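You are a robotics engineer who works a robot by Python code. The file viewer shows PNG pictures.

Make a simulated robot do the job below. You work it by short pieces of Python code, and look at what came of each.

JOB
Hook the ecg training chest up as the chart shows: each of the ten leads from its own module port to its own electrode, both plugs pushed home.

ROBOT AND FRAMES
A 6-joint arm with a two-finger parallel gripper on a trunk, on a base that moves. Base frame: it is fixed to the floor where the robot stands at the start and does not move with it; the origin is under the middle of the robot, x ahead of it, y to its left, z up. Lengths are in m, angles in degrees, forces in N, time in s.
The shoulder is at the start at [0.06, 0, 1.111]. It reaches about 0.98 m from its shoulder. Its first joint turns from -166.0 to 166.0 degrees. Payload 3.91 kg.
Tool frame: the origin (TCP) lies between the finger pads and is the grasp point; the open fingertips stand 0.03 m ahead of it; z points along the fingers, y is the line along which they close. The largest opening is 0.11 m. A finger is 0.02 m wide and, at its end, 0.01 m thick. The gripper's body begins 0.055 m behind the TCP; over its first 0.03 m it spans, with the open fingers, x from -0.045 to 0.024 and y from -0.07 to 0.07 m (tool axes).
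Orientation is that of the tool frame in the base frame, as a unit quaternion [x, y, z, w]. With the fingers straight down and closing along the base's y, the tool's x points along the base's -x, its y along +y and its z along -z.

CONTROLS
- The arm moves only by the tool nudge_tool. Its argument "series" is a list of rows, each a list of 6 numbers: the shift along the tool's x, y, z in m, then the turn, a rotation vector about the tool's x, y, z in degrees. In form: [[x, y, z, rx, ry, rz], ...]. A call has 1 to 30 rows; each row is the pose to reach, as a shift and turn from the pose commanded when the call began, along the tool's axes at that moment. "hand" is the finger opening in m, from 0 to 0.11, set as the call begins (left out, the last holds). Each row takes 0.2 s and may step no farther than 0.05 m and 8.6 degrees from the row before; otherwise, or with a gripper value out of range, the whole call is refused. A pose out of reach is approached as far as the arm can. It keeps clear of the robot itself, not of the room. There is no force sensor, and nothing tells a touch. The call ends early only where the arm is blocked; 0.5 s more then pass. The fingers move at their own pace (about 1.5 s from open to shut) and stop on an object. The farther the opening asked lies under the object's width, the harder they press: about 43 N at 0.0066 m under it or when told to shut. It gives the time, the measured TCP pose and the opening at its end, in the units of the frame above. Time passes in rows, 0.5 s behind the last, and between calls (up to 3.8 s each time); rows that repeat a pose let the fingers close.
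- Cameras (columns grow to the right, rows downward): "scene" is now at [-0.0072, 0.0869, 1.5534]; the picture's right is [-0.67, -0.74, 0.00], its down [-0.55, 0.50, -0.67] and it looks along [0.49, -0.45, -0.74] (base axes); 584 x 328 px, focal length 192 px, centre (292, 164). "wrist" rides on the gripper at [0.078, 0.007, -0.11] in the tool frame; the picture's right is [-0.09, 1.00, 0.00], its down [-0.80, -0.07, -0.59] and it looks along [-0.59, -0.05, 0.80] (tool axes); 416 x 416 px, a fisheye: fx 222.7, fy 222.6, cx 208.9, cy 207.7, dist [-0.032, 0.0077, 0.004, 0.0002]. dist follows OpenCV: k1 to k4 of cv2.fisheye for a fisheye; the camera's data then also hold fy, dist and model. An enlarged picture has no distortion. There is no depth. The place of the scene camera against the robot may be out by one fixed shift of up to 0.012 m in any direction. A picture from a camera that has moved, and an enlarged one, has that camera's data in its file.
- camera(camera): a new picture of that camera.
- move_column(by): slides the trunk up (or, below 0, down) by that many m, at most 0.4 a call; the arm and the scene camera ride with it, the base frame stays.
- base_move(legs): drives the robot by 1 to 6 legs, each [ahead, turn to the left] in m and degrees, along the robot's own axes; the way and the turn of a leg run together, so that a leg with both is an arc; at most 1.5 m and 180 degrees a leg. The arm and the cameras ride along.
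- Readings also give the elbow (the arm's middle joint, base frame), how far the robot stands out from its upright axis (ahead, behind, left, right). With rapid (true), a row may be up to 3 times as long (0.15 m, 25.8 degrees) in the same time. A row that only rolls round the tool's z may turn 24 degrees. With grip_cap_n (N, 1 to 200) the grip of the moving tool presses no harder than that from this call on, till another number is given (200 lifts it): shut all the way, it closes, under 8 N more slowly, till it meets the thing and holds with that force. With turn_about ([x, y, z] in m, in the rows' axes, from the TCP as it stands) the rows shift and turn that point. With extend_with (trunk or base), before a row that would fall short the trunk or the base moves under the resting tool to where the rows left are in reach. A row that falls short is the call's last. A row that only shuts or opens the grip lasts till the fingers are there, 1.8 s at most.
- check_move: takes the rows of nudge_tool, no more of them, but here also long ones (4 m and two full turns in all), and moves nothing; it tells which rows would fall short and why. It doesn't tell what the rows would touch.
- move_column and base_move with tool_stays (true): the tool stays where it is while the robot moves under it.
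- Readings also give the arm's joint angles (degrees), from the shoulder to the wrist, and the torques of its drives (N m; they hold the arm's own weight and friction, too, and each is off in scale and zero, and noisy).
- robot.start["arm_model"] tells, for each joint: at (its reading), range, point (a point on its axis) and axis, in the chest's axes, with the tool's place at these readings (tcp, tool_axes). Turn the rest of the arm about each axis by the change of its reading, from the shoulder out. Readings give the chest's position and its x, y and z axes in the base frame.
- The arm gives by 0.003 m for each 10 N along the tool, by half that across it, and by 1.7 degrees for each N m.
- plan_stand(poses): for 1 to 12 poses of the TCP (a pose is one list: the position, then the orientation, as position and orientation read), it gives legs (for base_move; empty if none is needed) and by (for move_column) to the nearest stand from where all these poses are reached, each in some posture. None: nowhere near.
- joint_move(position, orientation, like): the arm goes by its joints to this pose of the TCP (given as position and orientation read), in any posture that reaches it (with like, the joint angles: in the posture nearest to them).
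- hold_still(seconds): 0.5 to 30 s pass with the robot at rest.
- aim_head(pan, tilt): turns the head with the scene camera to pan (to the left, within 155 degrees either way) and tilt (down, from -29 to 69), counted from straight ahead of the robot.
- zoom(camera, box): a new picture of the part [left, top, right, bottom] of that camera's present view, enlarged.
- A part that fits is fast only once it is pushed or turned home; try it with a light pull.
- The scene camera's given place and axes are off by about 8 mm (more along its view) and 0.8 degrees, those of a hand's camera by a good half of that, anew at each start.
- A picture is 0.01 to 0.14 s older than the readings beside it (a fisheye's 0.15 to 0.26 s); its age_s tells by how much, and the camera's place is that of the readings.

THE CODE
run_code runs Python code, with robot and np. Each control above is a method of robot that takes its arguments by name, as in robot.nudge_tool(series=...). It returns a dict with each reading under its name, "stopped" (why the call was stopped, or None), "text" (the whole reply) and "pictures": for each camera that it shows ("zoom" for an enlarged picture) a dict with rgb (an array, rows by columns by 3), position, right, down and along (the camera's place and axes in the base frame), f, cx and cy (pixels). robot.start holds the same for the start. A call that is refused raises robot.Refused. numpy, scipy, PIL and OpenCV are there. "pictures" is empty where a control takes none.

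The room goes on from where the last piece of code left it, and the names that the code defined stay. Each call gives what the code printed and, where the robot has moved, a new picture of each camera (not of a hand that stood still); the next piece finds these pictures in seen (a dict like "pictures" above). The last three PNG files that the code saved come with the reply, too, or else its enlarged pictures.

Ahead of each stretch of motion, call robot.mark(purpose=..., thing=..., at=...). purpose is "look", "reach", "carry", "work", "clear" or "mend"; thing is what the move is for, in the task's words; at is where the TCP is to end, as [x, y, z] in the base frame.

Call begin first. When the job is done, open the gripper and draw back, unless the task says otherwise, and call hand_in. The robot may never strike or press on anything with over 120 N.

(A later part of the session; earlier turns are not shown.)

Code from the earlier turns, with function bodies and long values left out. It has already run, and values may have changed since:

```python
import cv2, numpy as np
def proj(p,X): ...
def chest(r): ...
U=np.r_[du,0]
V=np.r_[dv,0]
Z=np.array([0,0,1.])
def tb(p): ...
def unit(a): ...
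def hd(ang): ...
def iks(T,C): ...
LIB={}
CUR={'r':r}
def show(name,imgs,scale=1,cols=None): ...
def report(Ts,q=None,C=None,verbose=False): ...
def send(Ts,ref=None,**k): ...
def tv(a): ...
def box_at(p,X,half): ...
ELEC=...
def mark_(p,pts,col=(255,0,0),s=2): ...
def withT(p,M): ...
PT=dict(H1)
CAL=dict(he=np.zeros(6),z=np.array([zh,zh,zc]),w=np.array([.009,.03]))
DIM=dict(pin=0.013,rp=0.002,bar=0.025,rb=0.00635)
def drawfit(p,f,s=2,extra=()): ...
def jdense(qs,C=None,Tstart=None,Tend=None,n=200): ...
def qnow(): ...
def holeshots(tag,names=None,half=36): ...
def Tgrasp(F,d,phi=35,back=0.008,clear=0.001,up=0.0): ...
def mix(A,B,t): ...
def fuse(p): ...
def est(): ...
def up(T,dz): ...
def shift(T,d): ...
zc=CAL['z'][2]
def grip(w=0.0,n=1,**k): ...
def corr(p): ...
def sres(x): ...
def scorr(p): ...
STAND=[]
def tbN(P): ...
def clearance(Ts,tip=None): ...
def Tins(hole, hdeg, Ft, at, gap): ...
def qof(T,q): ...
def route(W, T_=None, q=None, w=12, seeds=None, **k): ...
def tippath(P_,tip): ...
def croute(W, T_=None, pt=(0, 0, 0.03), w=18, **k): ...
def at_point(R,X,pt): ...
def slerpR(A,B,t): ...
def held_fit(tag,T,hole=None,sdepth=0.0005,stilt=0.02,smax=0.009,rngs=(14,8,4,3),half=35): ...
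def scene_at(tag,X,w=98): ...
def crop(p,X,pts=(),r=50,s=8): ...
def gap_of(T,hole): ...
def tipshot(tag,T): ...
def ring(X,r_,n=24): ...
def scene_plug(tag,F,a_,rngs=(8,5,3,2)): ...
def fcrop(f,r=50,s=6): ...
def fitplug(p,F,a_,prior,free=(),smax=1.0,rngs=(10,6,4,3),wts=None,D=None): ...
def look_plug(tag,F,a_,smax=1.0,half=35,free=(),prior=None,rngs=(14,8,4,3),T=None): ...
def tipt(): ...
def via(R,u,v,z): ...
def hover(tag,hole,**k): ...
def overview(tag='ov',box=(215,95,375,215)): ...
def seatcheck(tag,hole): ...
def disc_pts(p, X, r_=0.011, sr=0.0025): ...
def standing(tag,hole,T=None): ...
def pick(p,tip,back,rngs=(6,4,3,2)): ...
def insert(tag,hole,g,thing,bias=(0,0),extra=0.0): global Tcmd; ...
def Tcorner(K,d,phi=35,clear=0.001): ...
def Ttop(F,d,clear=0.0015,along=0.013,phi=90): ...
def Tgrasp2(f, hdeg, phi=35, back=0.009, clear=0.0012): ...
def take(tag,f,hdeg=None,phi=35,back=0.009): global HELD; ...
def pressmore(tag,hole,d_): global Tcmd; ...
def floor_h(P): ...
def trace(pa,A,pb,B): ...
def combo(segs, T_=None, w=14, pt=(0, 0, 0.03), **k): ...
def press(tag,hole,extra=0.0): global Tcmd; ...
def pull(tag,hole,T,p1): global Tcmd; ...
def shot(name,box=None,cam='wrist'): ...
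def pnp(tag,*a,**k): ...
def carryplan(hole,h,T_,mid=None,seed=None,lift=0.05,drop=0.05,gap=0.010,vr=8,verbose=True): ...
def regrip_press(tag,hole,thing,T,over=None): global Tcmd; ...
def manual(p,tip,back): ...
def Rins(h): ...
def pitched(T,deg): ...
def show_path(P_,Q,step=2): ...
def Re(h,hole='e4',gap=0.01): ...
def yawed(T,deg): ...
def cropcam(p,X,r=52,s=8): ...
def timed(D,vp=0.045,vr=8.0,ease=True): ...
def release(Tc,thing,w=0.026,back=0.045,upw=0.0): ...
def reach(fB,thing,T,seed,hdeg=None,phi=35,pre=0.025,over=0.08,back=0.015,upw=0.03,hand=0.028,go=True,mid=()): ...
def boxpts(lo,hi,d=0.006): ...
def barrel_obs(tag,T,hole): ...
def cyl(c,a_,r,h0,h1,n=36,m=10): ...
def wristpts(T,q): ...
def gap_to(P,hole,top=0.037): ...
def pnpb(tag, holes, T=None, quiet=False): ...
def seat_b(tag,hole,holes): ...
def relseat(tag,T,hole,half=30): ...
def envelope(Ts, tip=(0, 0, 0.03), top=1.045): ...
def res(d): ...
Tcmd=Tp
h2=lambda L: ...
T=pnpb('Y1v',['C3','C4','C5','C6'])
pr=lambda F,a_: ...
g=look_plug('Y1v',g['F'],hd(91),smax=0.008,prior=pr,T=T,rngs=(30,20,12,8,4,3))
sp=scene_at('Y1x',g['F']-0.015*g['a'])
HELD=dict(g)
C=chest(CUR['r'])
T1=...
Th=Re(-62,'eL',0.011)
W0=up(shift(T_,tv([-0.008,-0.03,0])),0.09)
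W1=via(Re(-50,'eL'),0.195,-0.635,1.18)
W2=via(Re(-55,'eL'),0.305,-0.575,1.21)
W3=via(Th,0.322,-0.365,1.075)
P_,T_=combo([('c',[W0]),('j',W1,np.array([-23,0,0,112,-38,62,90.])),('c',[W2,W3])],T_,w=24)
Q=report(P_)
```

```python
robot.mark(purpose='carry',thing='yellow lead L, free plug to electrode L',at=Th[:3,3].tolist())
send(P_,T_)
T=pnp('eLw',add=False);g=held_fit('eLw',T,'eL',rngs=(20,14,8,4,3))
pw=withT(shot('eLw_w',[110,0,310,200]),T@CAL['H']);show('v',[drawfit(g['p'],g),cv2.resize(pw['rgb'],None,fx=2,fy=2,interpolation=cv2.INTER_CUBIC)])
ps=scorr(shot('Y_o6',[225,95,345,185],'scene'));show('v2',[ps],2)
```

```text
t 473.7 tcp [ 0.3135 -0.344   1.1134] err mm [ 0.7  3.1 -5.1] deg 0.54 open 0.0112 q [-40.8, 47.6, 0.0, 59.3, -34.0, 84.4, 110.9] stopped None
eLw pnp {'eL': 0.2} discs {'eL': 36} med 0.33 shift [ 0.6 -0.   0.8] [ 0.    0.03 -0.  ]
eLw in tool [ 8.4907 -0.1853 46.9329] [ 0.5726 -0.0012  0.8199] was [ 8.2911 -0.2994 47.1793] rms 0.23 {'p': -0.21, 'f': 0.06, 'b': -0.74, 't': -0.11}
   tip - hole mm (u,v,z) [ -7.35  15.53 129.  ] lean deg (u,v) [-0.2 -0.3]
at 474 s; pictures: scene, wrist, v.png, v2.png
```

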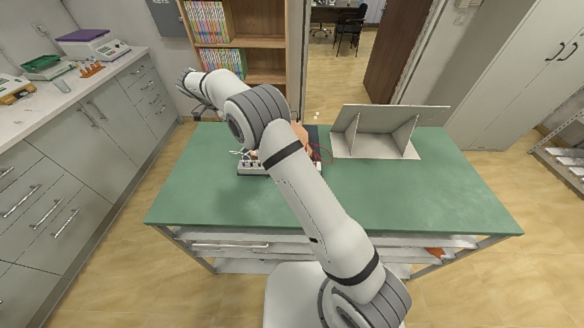

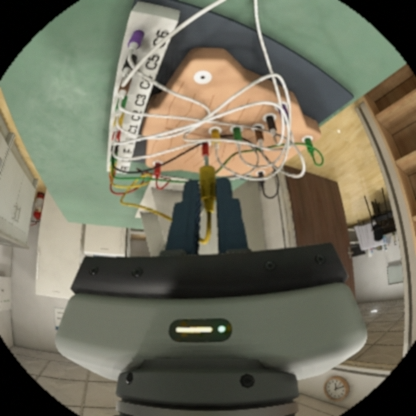

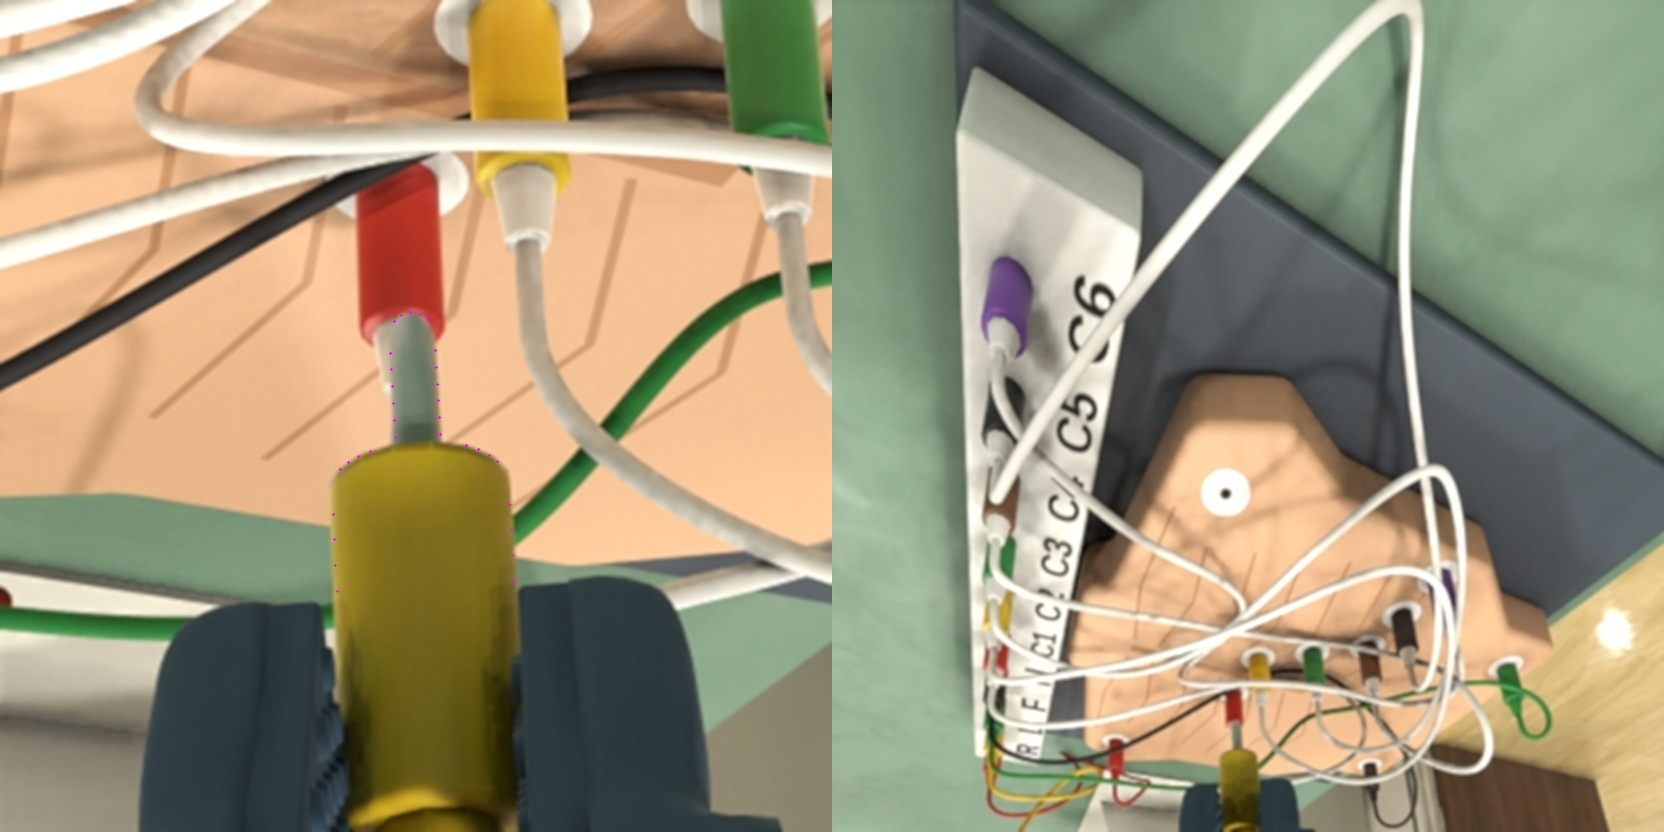

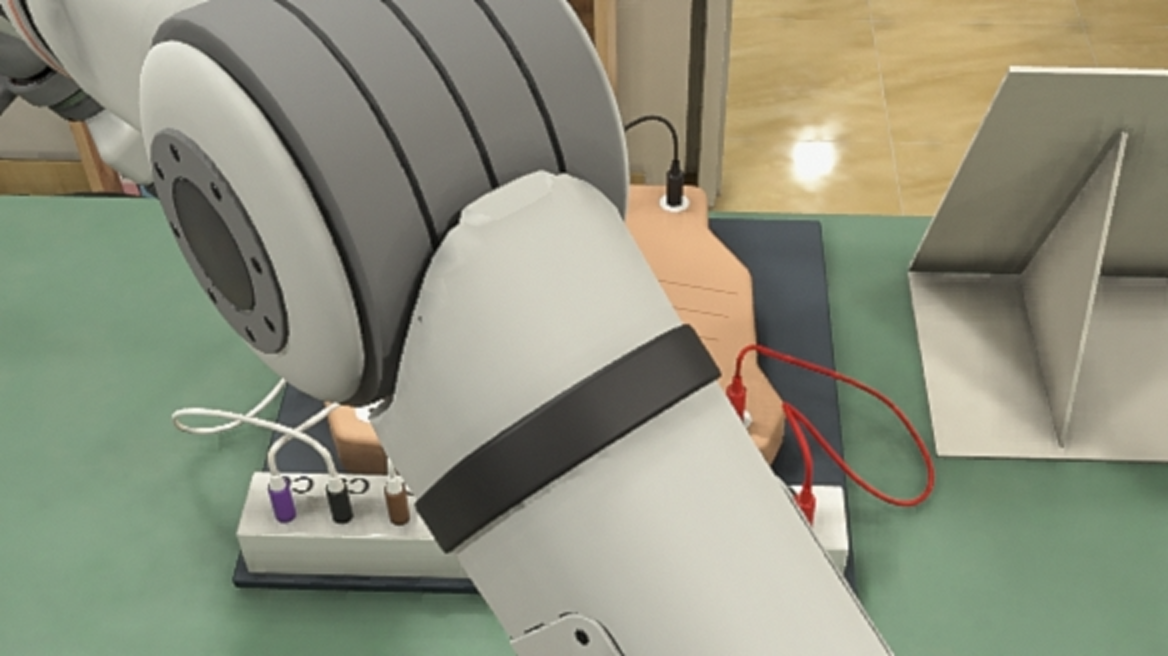

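```python
pw=withT(shot('eLw_y',[95,145,195,245]),T@CAL['H']);show('v',[pw],3)
```

```text
at 474 s; pictures: v.png
```

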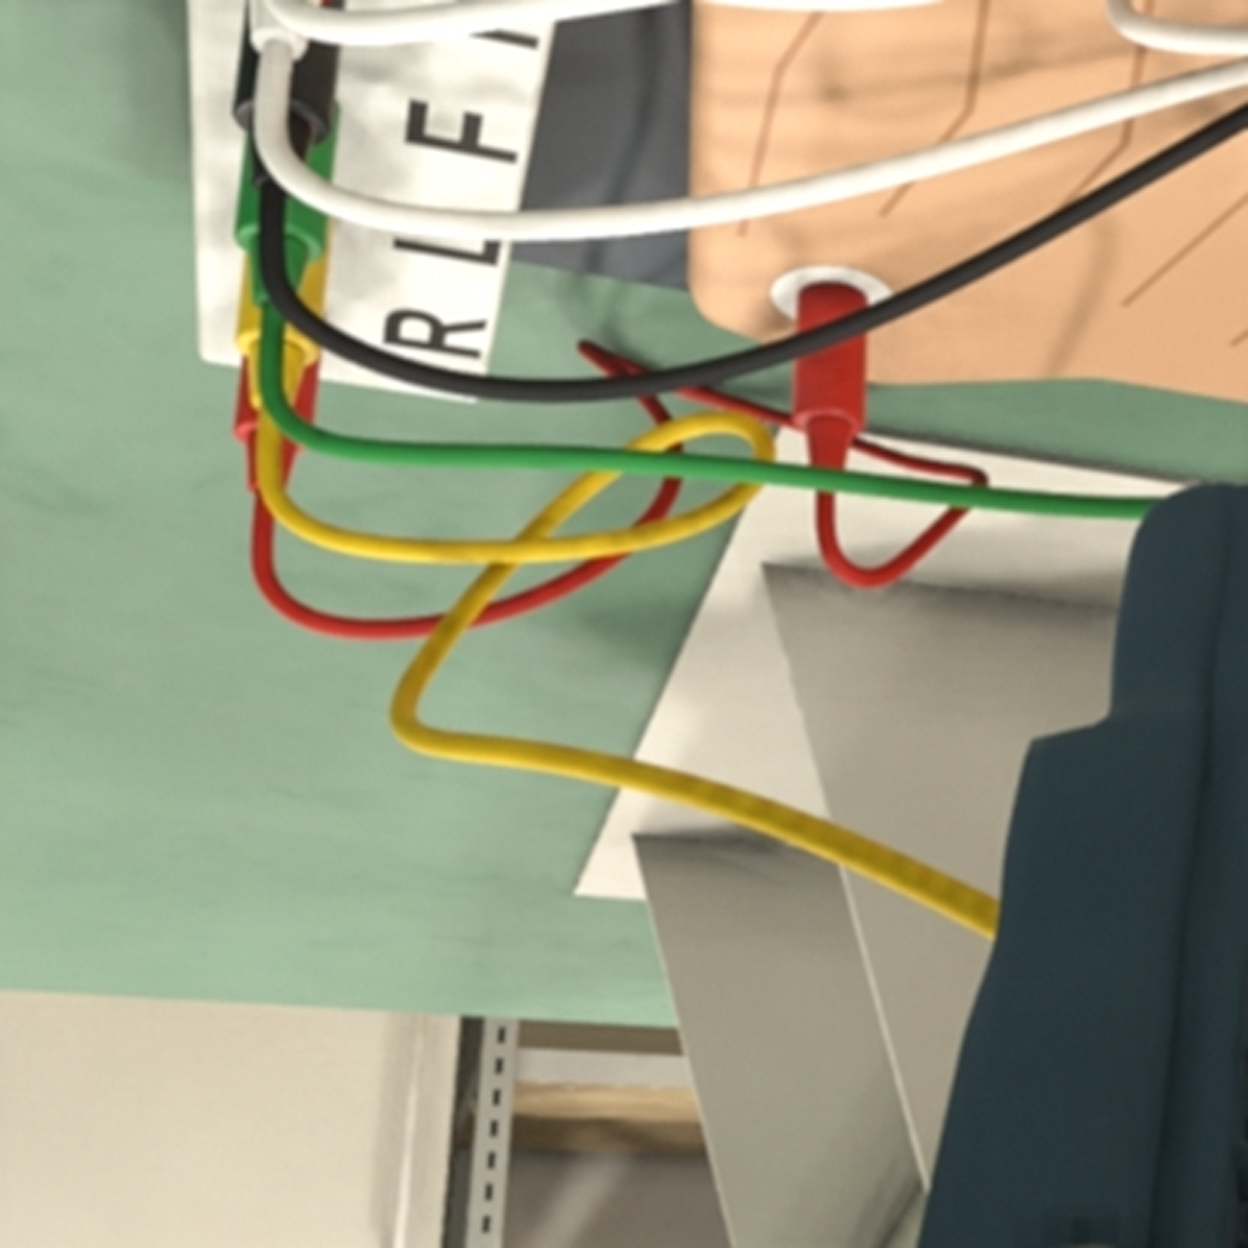

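```python
HELD.update(Ft=g['Ft'],at=unit(g['at']*[1,0.3,1]));T_=g['T'];Th=Re(-62,'eL',0.011)
A1=up(shift(Th,-0.016*hd(-62)),0.014)
P_,T_=croute([A1,Th],T_,w=6,vp=0.03);Q=report(P_);show_path(P_,Q,1)
send(P_+[P_[-1]],T_)
g=hover('eLh','eL')
```

```text
7 rows; lim ok True ikerr 0.0000 maxstep [1 2 0 2 1 3 2] end [-39  53   0  67 -36  72 118]
0 [ 0.3241 -0.3617  1.0563] [-0. -0. -1.] [-41  48   0  60 -34  83 112]
1 [ 0.324  -0.362   1.0293] [-0. -0. -1.] [-41  49   0  62 -34  80 114]
2 [ 0.3239 -0.3624  1.0022] [-0. -0. -1.] [-41  51   0  64 -35  78 116]
3 [ 0.324  -0.363   0.9752] [-0. -0. -1.] [-41  52   0  65 -35  75 117]
4 [ 0.3282 -0.3712  0.9576] [-0.  0. -1.] [-40  53   0  67 -36  73 118]
5 [ 0.3311 -0.3765  0.9523] [-0. -0. -1.] [-39  53   0  67 -36  72 118]
6 [ 0.3314 -0.3771  0.9518] [-0. -0. -1.] [-39  53   0  67 -36  72 118]
t 475.3 tcp [ 0.3226 -0.3611  0.9969] err mm [ 0.4 -1.7  1.8] deg 0.55 open 0.0112 q [-39.2, 53.2, 0.0, 67.3, -35.5, 72.3, 118.0] stopped None
eLh pnp {'eL': 0.8} discs {'eL': 36, 'e3': 12, 'e4': 24, 'e5': 28, 'e6': 27} med 0.57 shift [1.  0.3 0.5] [-0.06  0.01  0.05]
eLh in tool [ 8.5026 -0.1926 46.7832] [ 0.5743 -0.004   0.8186] was [ 8.4907 -0.1853 46.9329] rms 0.34 {'p': -0.62, 'f': 0.09, 'b': -0.27, 't': -0.19}
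   tip - hole mm (u,v,z) [ 0.71 -0.61 11.02] lean deg (u,v) [-0.5  0.2]
at 475 s; pictures: scene, wrist, v.png
```

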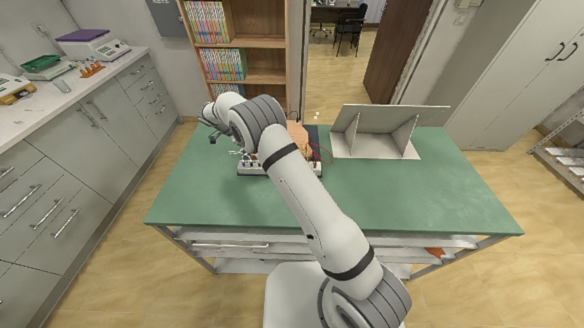

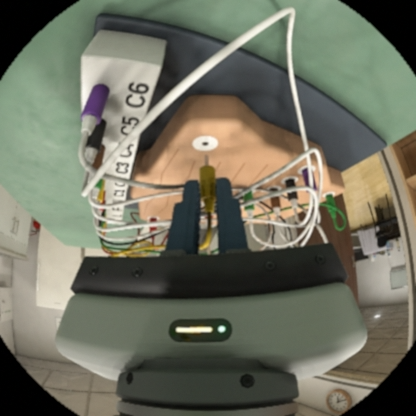

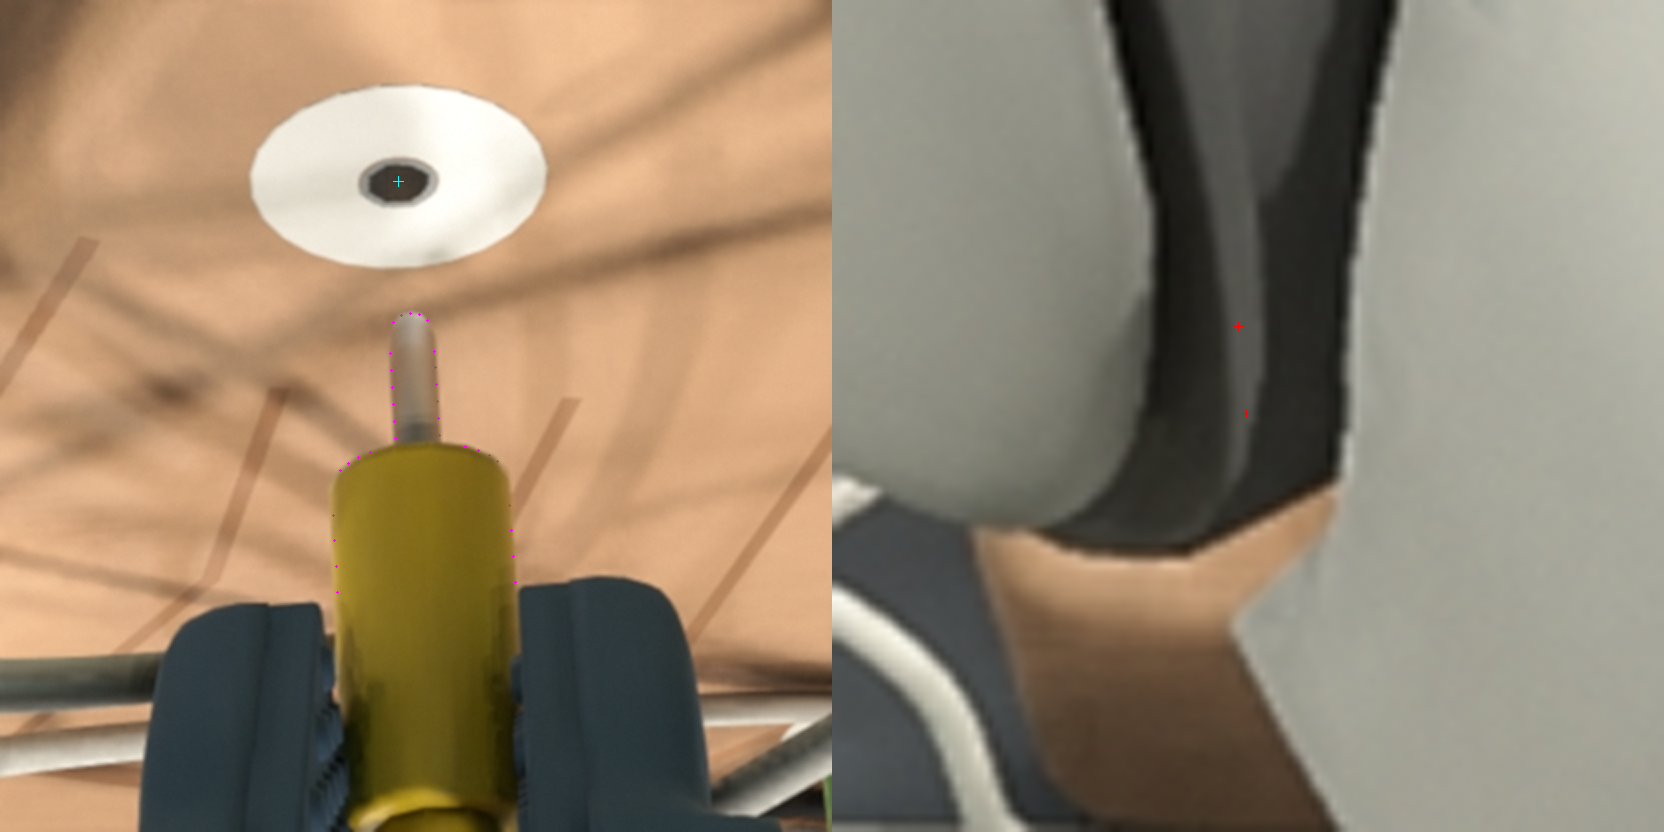

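```python
T=insert('eLp','eL',g,'yellow lead L, plug into electrode L',extra=0.001)
```

```text
t 476.7 tcp [ 0.3209 -0.3594  0.9773] err mm [-1.7  0.2  0.2] deg 0.52 open 0.0112 q [-39.5, 54.4, 0.0, 68.0, -36.4, 70.8, 119.7] stopped None
eLpa pnp {} discs {'eL': 32, 'e4': 13, 'e5': 13, 'e6': 18} med 0.50 shift [-0.7  0.9 -0.6] [-0.    0.02 -0.09]
   short of cmd mm [-0.7  0.8  1.8] front - hole [-0.35  0.54  8.79] tq [0.43, -22.4, 0.2, -6.16, 0.15, 0.62, -0.14]
t 478.0 tcp [ 0.3213 -0.359   0.968 ] err mm [-1.3  0.6 14.6] deg 1.46 open 0.0113 q [-39.7, 56.0, 0.0, 67.4, -37.4, 70.5, 121.0] stopped None
eLpb pnp {} discs {} med 0.00 shift [0. 0. 0.] [0. 0. 0.]
   short of cmd mm [-1.3  0.8 14.6] front - hole [-0.33 -0.01 -1.65] tq [-0.55, -8.27, 0.02, 1.01, 3.1, -2.04, -0.11]
t 479.0 tcp [ 0.3216 -0.3604  0.9688] err mm [-1.  -0.7 -2.3] deg 0.23 open 0.0112 q [-39.4, 54.8, 0.0, 68.5, -36.2, 69.8, 120.0] stopped None
eLpc pnp {} discs {'eL': 19, 'e4': 14, 'e6': 17} med 1.14 shift [1.4 0.7 0.5] [-0.   -0.02  0.09]
   short of cmd mm [-0.9  0.4 -3.9] front - hole [-0.64  0.52 -3.07] tq [-0.16, -29.12, 0.03, -8.62, -1.09, 1.58, -0.09]
at 479 s; pictures: scene, wrist, v.png
```

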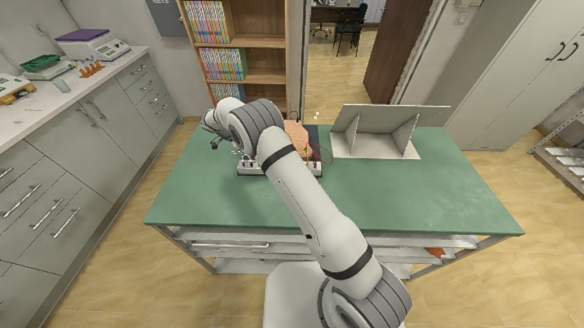

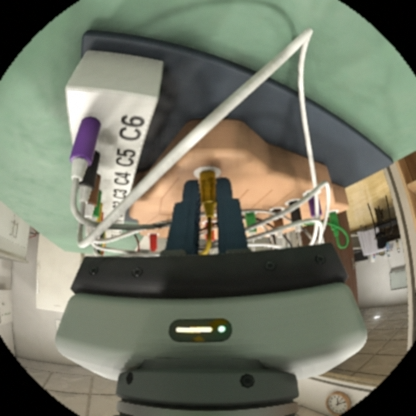

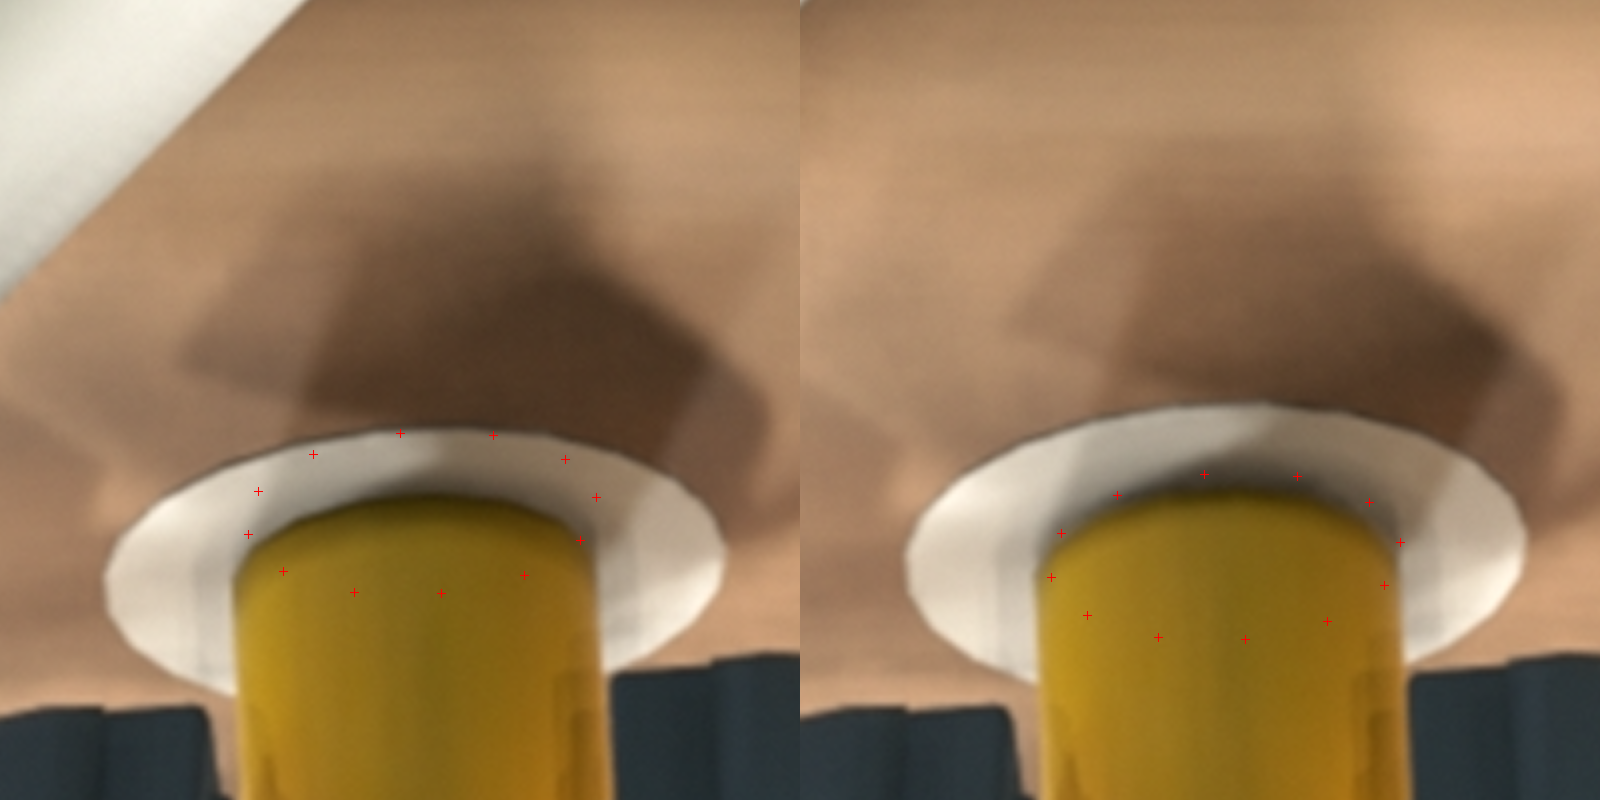

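```python
T=pnp('eLd',add=False);f=relseat('eLd',T,'eL',half=24);print(CUR['r']['joint torques'],'free at hover',LIB['eLh']['r']['joint torques'])
show('v',[drawfit(f['p'],f)])
```

```text
eLd pnp {} discs {'eL': 19, 'e4': 15, 'e6': 18} med 1.11 shift [1.4 0.7 0.5] [ 0.01 -0.05  0.09]
eL disc n 20 res 0.68 front - disc [-0.07 -0.03 -0.03] rms 0.94 elev 28
[-0.16, -29.12, 0.03, -8.62, -1.09, 1.58, -0.09] free at hover [1.06, -24.82, 0.02, -7.01, -0.71, 0.42, -0.09]
at 479 s; pictures: v.png
```

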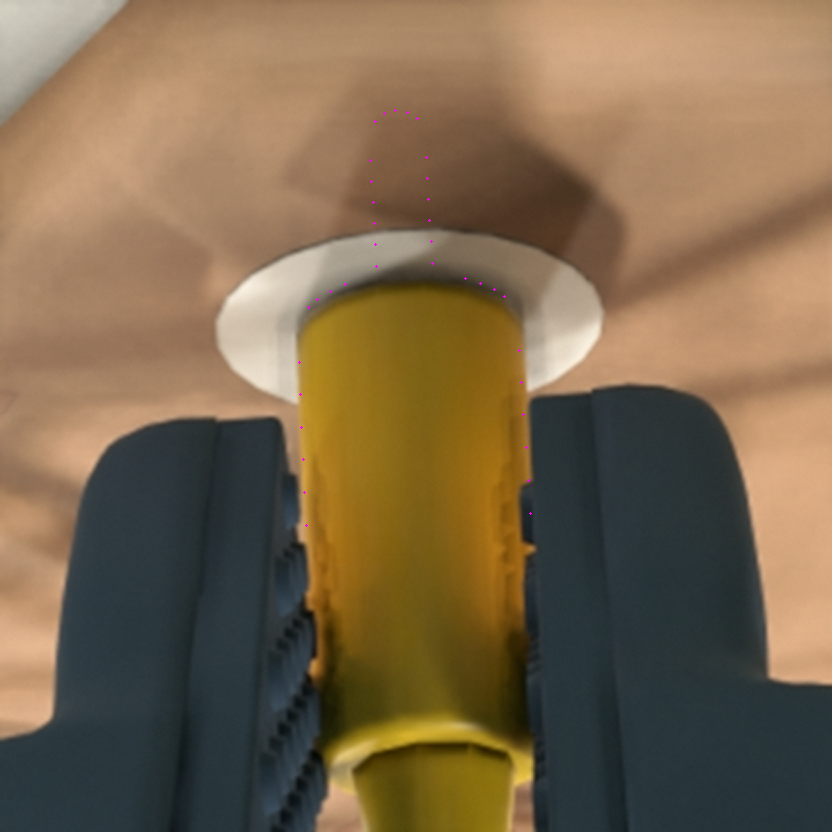

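```python
Tn=up(Tcmd,-0.0145);T0n=up(Tcmd,-0.0052)
send([mix(Tcmd,Tn,0.5),Tn,Tn,mix(Tn,T0n,0.7),T0n,T0n],Tcmd);Tcmd=T0n
T=pnp('eLe',add=False);f=relseat('eLe',T,'eL',half=24);print(CUR['r']['joint torques'])
show('v',[drawfit(f['p'],f)])
```

```text
t 480.3 tcp [ 0.3203 -0.3599  0.9669] err mm [-2.3 -0.2  1. ] deg 0.54 open 0.0112 q [-39.5, 55.1, 0.0, 68.4, -36.7, 69.8, 120.5] stopped None
eLe pnp {} discs {'eL': 17, 'e4': 24, 'e5': 22, 'e6': 22} med 0.55 shift [1.5 0.1 0.1] [-0.01 -0.11  0.09]
eL disc n 17 res 0.61 front - disc [-0.1  -0.05 -0.15] rms 1.23 elev 27
[-0.13, -24.71, 0.19, -5.95, 0.23, 0.83, -0.16]
at 480 s; pictures: scene, wrist, v.png
```

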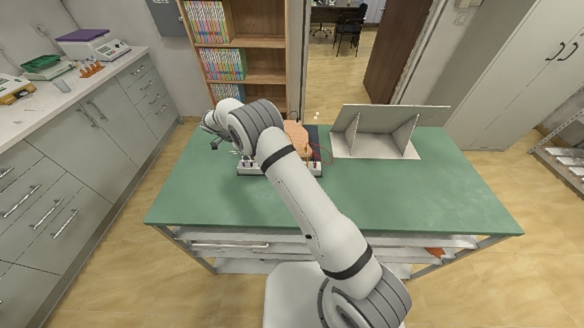

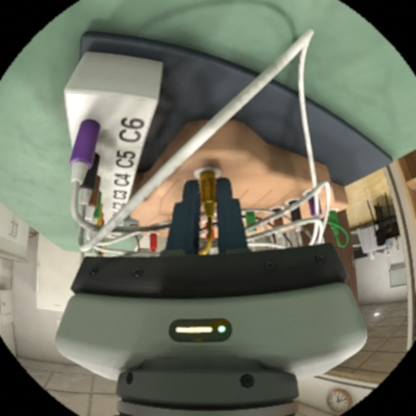

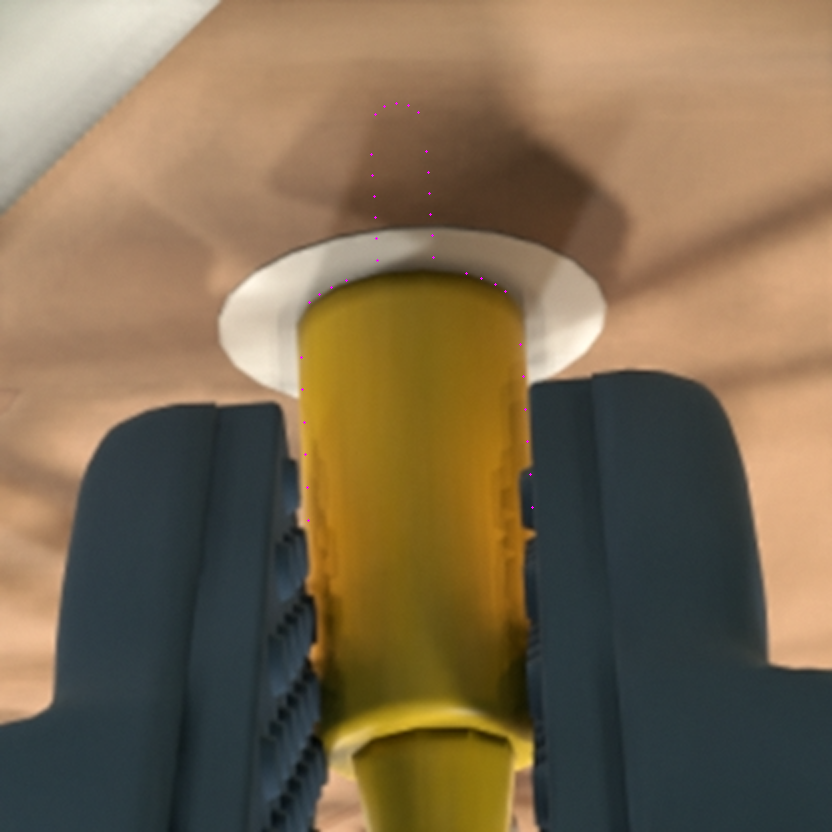

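```python
if 'eL' not in STAND:STAND.append('eL')
ims=[]
for tag in ['G2q','Y1q','Y1v']:
    for h in ['C5','C4']:ims.append(LIB[tag+'_s'+h]['rgb'])
show('v',ims,1.4,3)
```

```text
at 480 s; pictures: v.png
```

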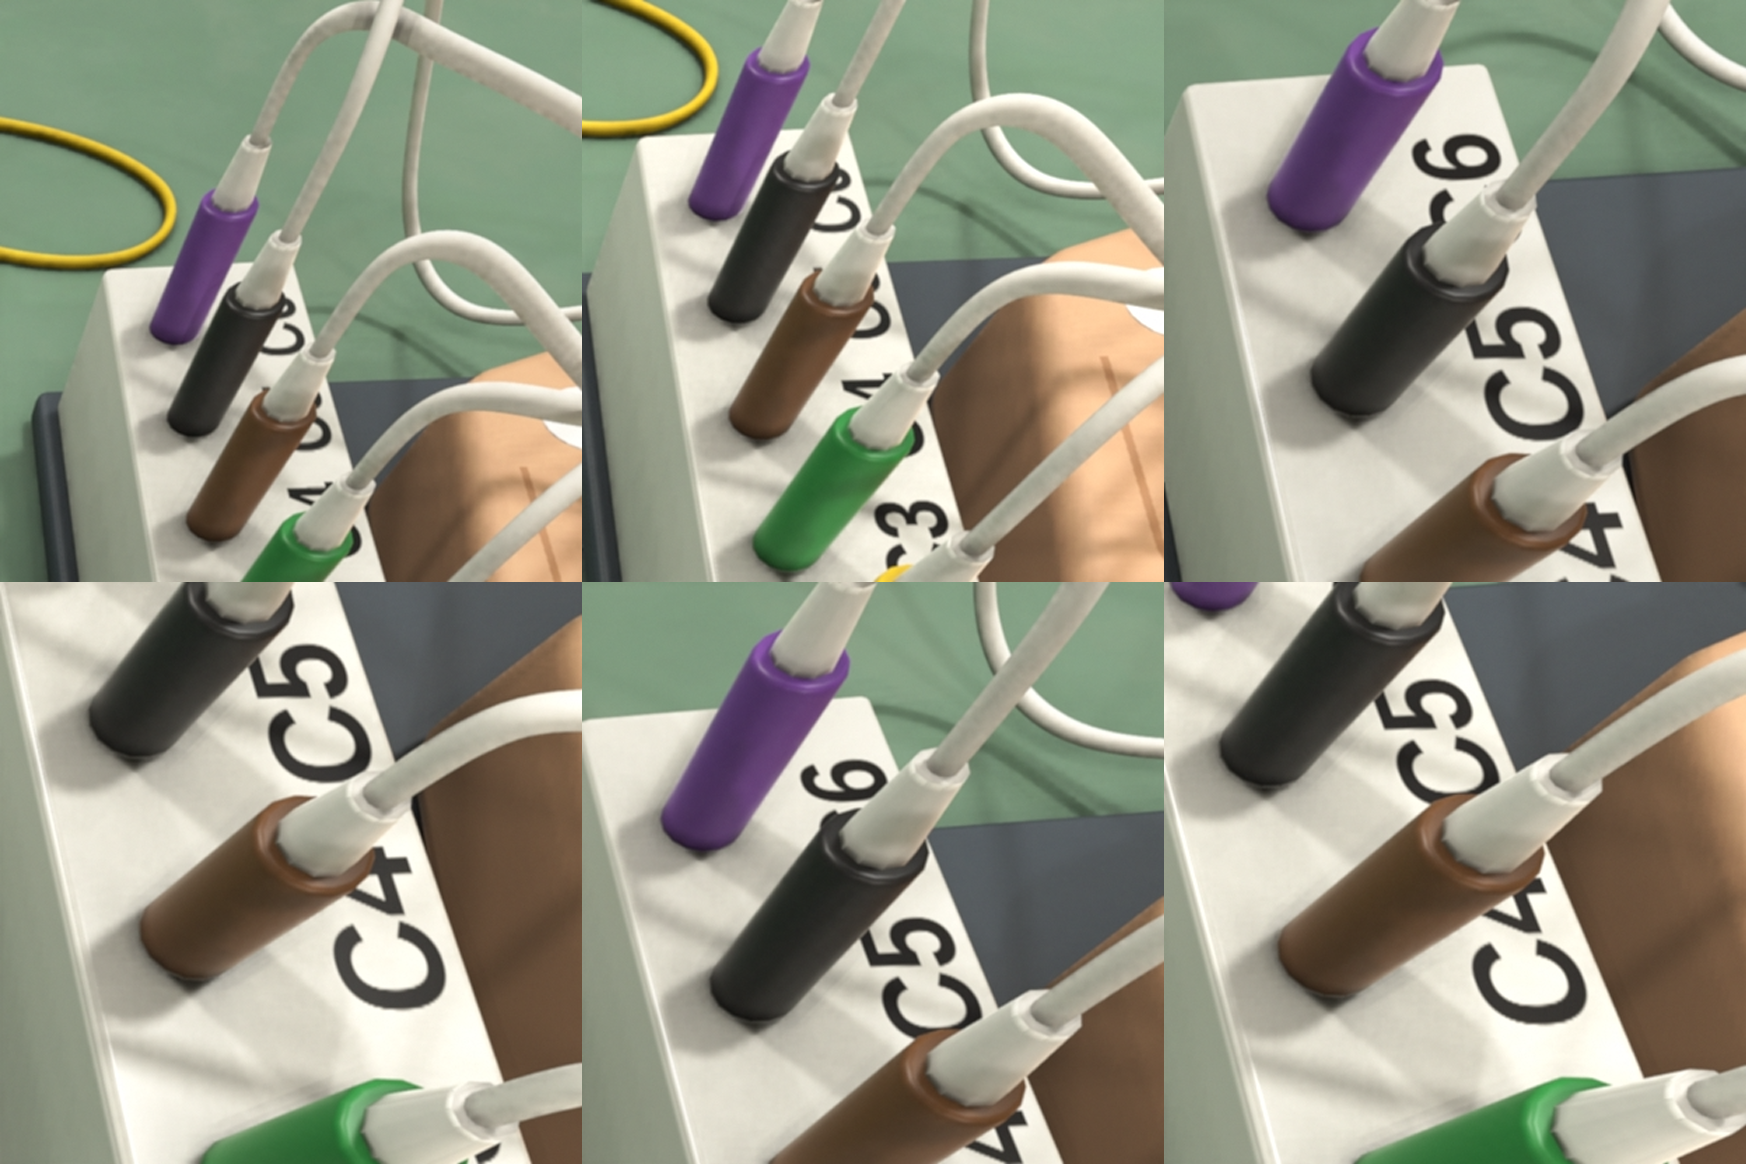

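```python
C=chest(CUR['r']);Tr=up(shift(Tcmd,-0.04*Tcmd[:3,2]),0.0)
Tf=via(pitched(Re(-22,'eL'),-8),0.15,-0.50,1.13);L_,d=iks(Tf,C);print(d,[np.round(q).astype(int).tolist() for q in L_],'cam',tb((Tf@CAL['H'])[:3,3]),np.round([Tf[:3,2]@k for k in(U,V,Z)],2))
pf=withT(LIB['eLe'],Tf@CAL['H']);print({k:np.round(proj(pf,PT[k])).astype(int).tolist() for k in PT if k in STAND or k in ELEC})
P_,T_=croute([up(shift(Tr,-0.02*Tr[:3,2]),0.085),Tf],Tr,w=24);Q=report(P_);print(clearance(P_,[0,0,0.03]));print(envelope(P_))
```

```text
0.4159032288395487 [[-46, 0, 0, 126, -55, 51, 105], [-46, 0, 0, 126, 125, -51, -75]] cam [-0.0018 -0.4299  1.1933] [ 0.63 -0.25 -0.73]
{'C1': [220, 70], 'N': [201, 77], 'F': [183, 84], 'L': [166, 91], 'R': [150, 98], 'eR': [193, 114], 'C4': [283, 53], 'C3': [262, 58], 'C2': [241, 64], 'C6': [325, 47], 'C5': [304, 50], 'eL': [307, 85], 'e2': [265, 112], 'e3': [275, 118], 'e4': [285, 123], 'e1': [247, 116], 'e5': [297, 121], 'e6': [310, 119], 'eF': [296, 140], 'eN': [244, 150]}
10 rows; lim ok True ikerr 0.0000 maxstep [ 2  9  0 14  4  7  3] end [-46   0   0 126 -55  51 105]
{'body': (95, 0), 'shell': (134, 0), 'cam': (166, 0), 'wrist': (200, 0), 'tip': (70, 0)}
[-49, -4, 34, 50, 63, 171, None, None, None, None]
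at 480 s; pictures: none, as the robot has not moved
```

```python
Tr=release(Tcmd,'yellow lead L, plug in electrode L',w=0.022,back=0.04)
P_,T_=croute([up(shift(Tr,-0.02*Tr[:3,2]),0.085),Tf],Tr,w=24)
robot.mark(purpose='clear',thing='ecg training chest',at=Tf[:3,3].tolist())
send(P_+[P_[-1]],T_,hand=0.07)
T=pnp('fin',add=False)
pw=withT(shot('fin_w',[130,10,350,190]),T@CAL['H']);show('v',[pw['rgb'][::-1,::-1]],3)
ps=scorr(shot('fin_s',[225,100,345,190],'scene'));show('v2',[ps],2)
```

```text
t 482.2 tcp [ 0.3082 -0.3418  0.9992] err mm [-3.9 -2.4  0.4] deg 0.30 open 0.0227 q [-41.3, 53.4, 0.0, 66.3, -35.0, 74.0, 119.1] stopped None
t 484.5 tcp [ 0.1211 -0.4924  1.1696] err mm [-5.1 -2.1 -0.4] deg 0.48 open 0.0704 q [-46.2, -0.2, 0.0, 127.1, -55.9, 51.0, 105.6] stopped None
fin pnp {} discs {} med 0.00 shift [0. 0. 0.] [0. 0. 0.]
at 484 s; pictures: scene, wrist, v.png, v2.png
```

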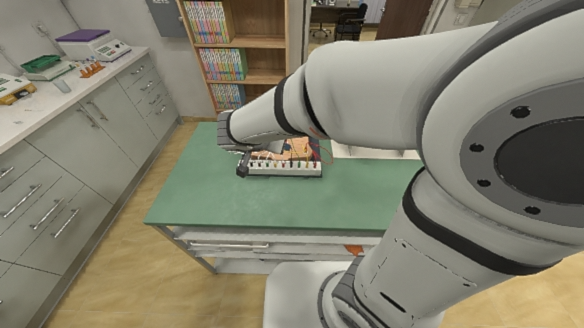

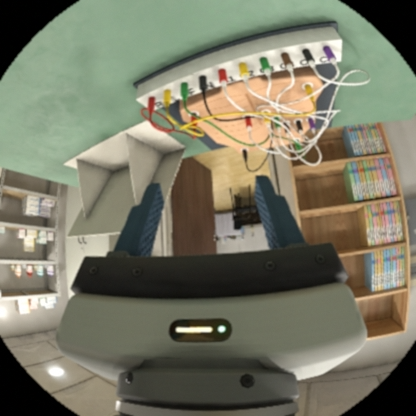

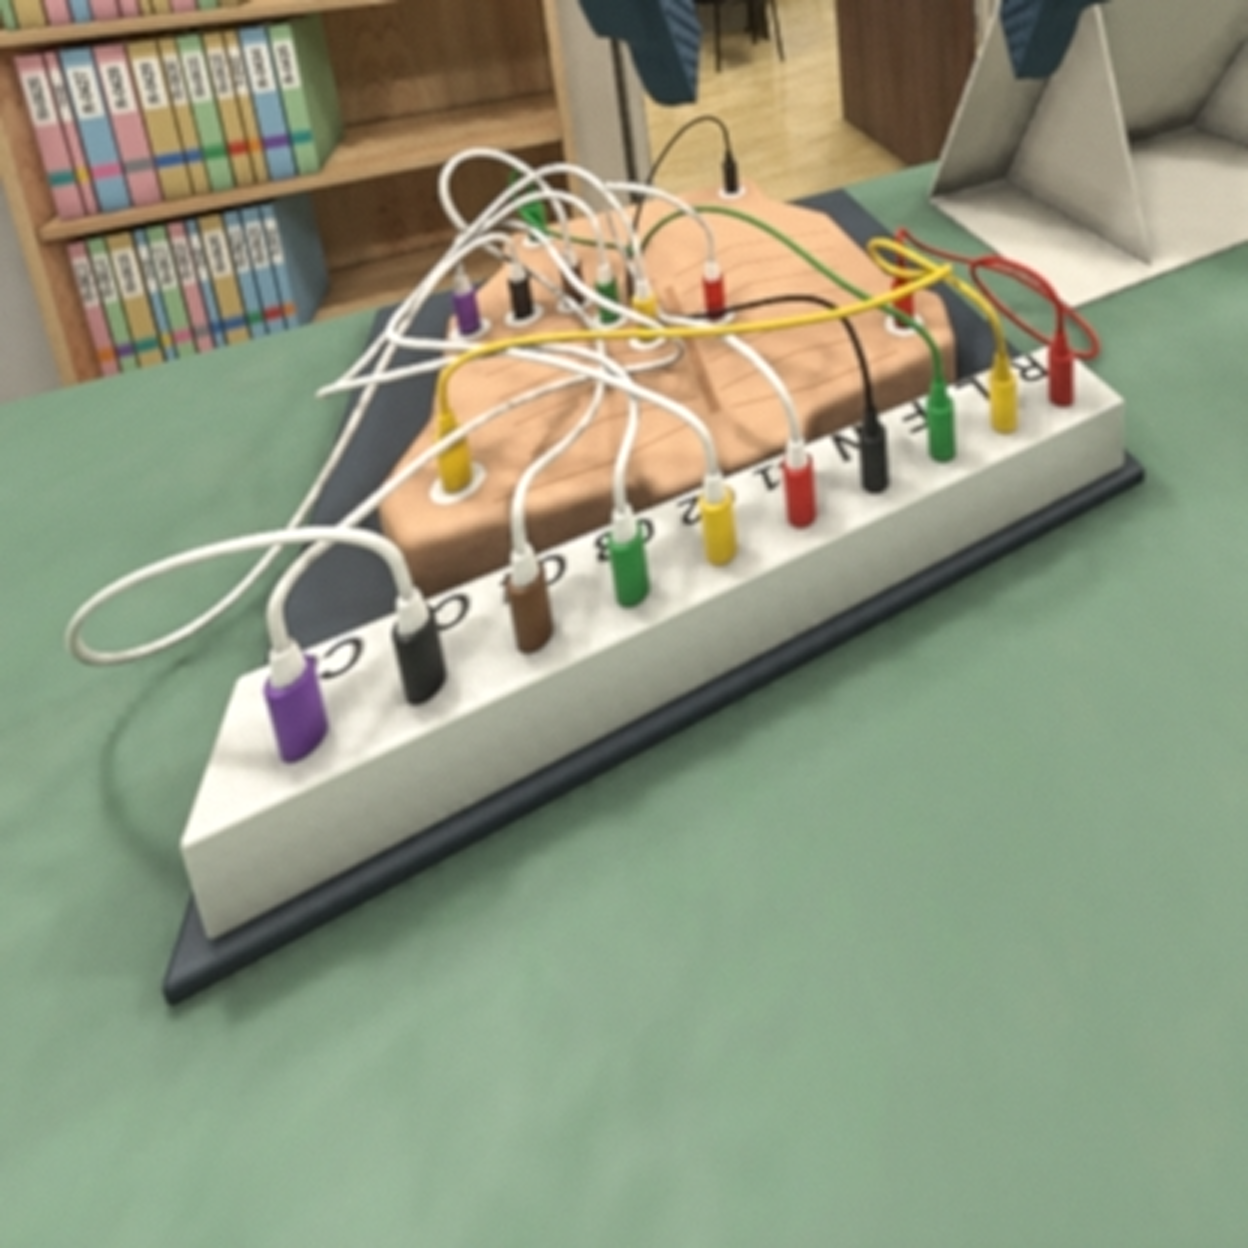

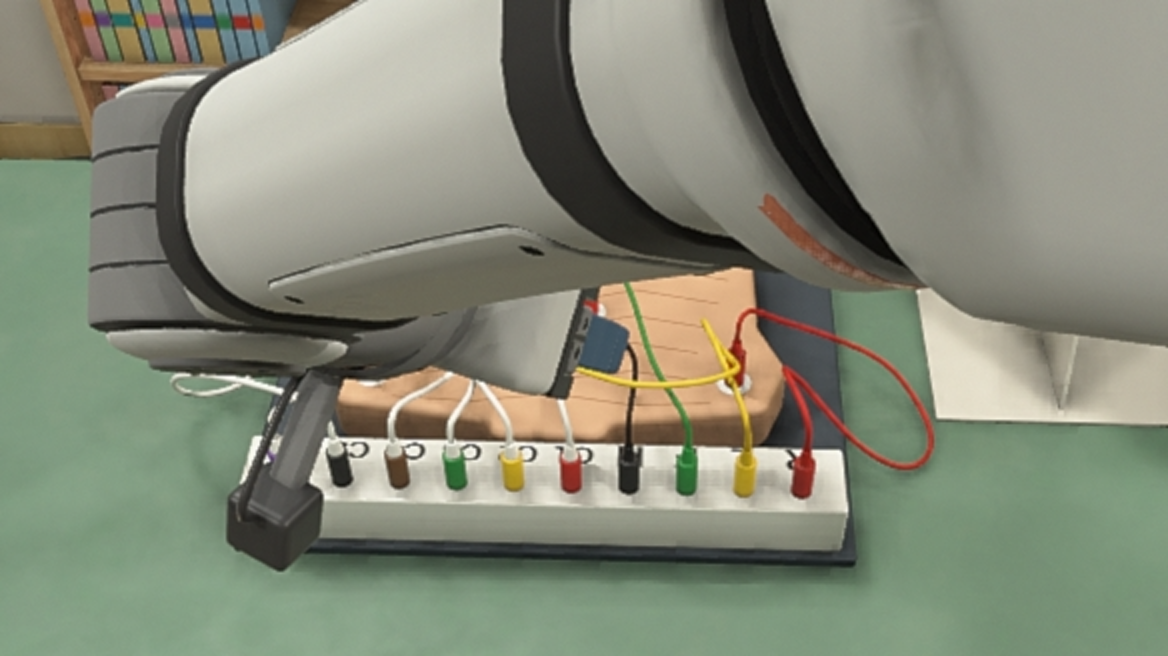

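```python
PORTS=['R','L','F','N','C1','C2','C3','C4','C5','C6'];EL=['eR','eL','eF','eN','e1','e2','e3','e4','e5','e6']
T=pnpb('fin',PORTS+['eL','e5','e6','eN'],T=T,quiet=True);T=pnpb('fin',PORTS+['eL','e5','e6','eN'],T=T)
ims=[]
for h in PORTS+EL:
    f=barrel_obs('fin',T,h);print(h,np.round(1000*(tb(f['F'])-tb(PT[h])),2),'rms %.2f'%f['rms'])
    M=T@CAL['H'];p=withT(shot('fin_c',box_at(withT(LIB['fin'],M),PT[h]+0.012*Z,16)),M)
    im=mark_(p,ring(PT[h],DIM['rb'],8),s=1)[::-1,::-1].copy();cv2.putText(im,h,(8,34),cv2.FONT_HERSHEY_SIMPLEX,1.2,(0,0,255),2);ims.append(im)
show('v',ims[:10],0.9,5);show('v2',ims[10:],0.9,5)
print([k for k in LIB if 'ch' in k.lower()][:40]);print(list(LIB)[:60])
```

```text
fin barrels {'R': np.float64(0.13), 'L': np.float64(0.12), 'F': np.float64(0.07), 'N': np.float64(0.15), 'C1': np.float64(0.03), 'C2': np.float64(0.16), 'C3': np.float64(0.09), 'C4': np.float64(0.04), 'C5': np.float64(0.14), 'C6': np.float64(0.14), 'eL': np.float64(0.16), 'e5': np.float64(0.14), 'e6': np.float64(0.13), 'eN': np.float64(0.07)} shift [0.  0.1 0. ] [-0.01  0.01 -0.  ]
R [-0.08 -0.09  0.04] rms 0.22
L [ 0.05  0.07 -0.13] rms 0.29
F [0.03 0.06 0.04] rms 0.28
N [-0.04 -0.08  0.17] rms 0.17
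C1 [0.01 0.02 0.04] rms 0.23
C2 [-0.01 -0.03 -0.24] rms 0.28
C3 [ 0.    0.03 -0.12] rms 0.31
C4 [-0.    0.   -0.06] rms 0.38
C5 [-0.01  0.05  0.19] rms 0.12
C6 [-0.   -0.   -0.05] rms 0.15
eR [-0.1  -0.19 -0.06] rms 0.52
eL [ 0.01 -0.08 -0.17] rms 0.26
eF [ 0.   -0.35  0.73] rms 0.76
eN [0.02 0.07 0.01] rms 0.11
e1 [-0.06 -0.29  0.1 ] rms 0.23
e2 [-0.01 -0.12  0.03] rms 0.93
e3 [0.   0.   0.06] rms 0.33
e4 [-0.   -0.13 -0.  ] rms 0.58
e5 [-0.    0.09  0.13] rms 0.18
e6 [ 0.01 -0.1  -0.1 ] rms 0.37
['D_chart']
['A', 'A_yel', 'A_grn', 'A_blk', 'A_mod', 'B', 'B_pR', 'B_pM', 'B_pL', 'B_eR', 'B_eL', 'B_e2', 'B_e5', 'B_eN', 'B_eF', 'C', 'C_pR', 'C_pM', 'C_pL', 'C_eR', 'C_eL', 'C_e2', 'C_e5', 'C_eN', 'C_eF', 'D', 'D_chart', 'D_c0', 'D_c1', 'D_c2', 'D_c3', 'W_z3', 'F_L', 'F_R', 'S', 'S_1', 'S_2', 'S_3', 'S_4', 'S_5', 'E', 'E_1', 'G', 'G_R', 'G_N', 'G_C1', 'G_C2', 'G_C3', 'G_C4', 'G_C5', 'G_eL', 'G_eR', 'G_e1', 'G_e2', 'G_e5', 'G_e6', 'G_k', 'G_g', 'tmp', 'N1']
at 484 s; pictures: v.png, v2.png
```

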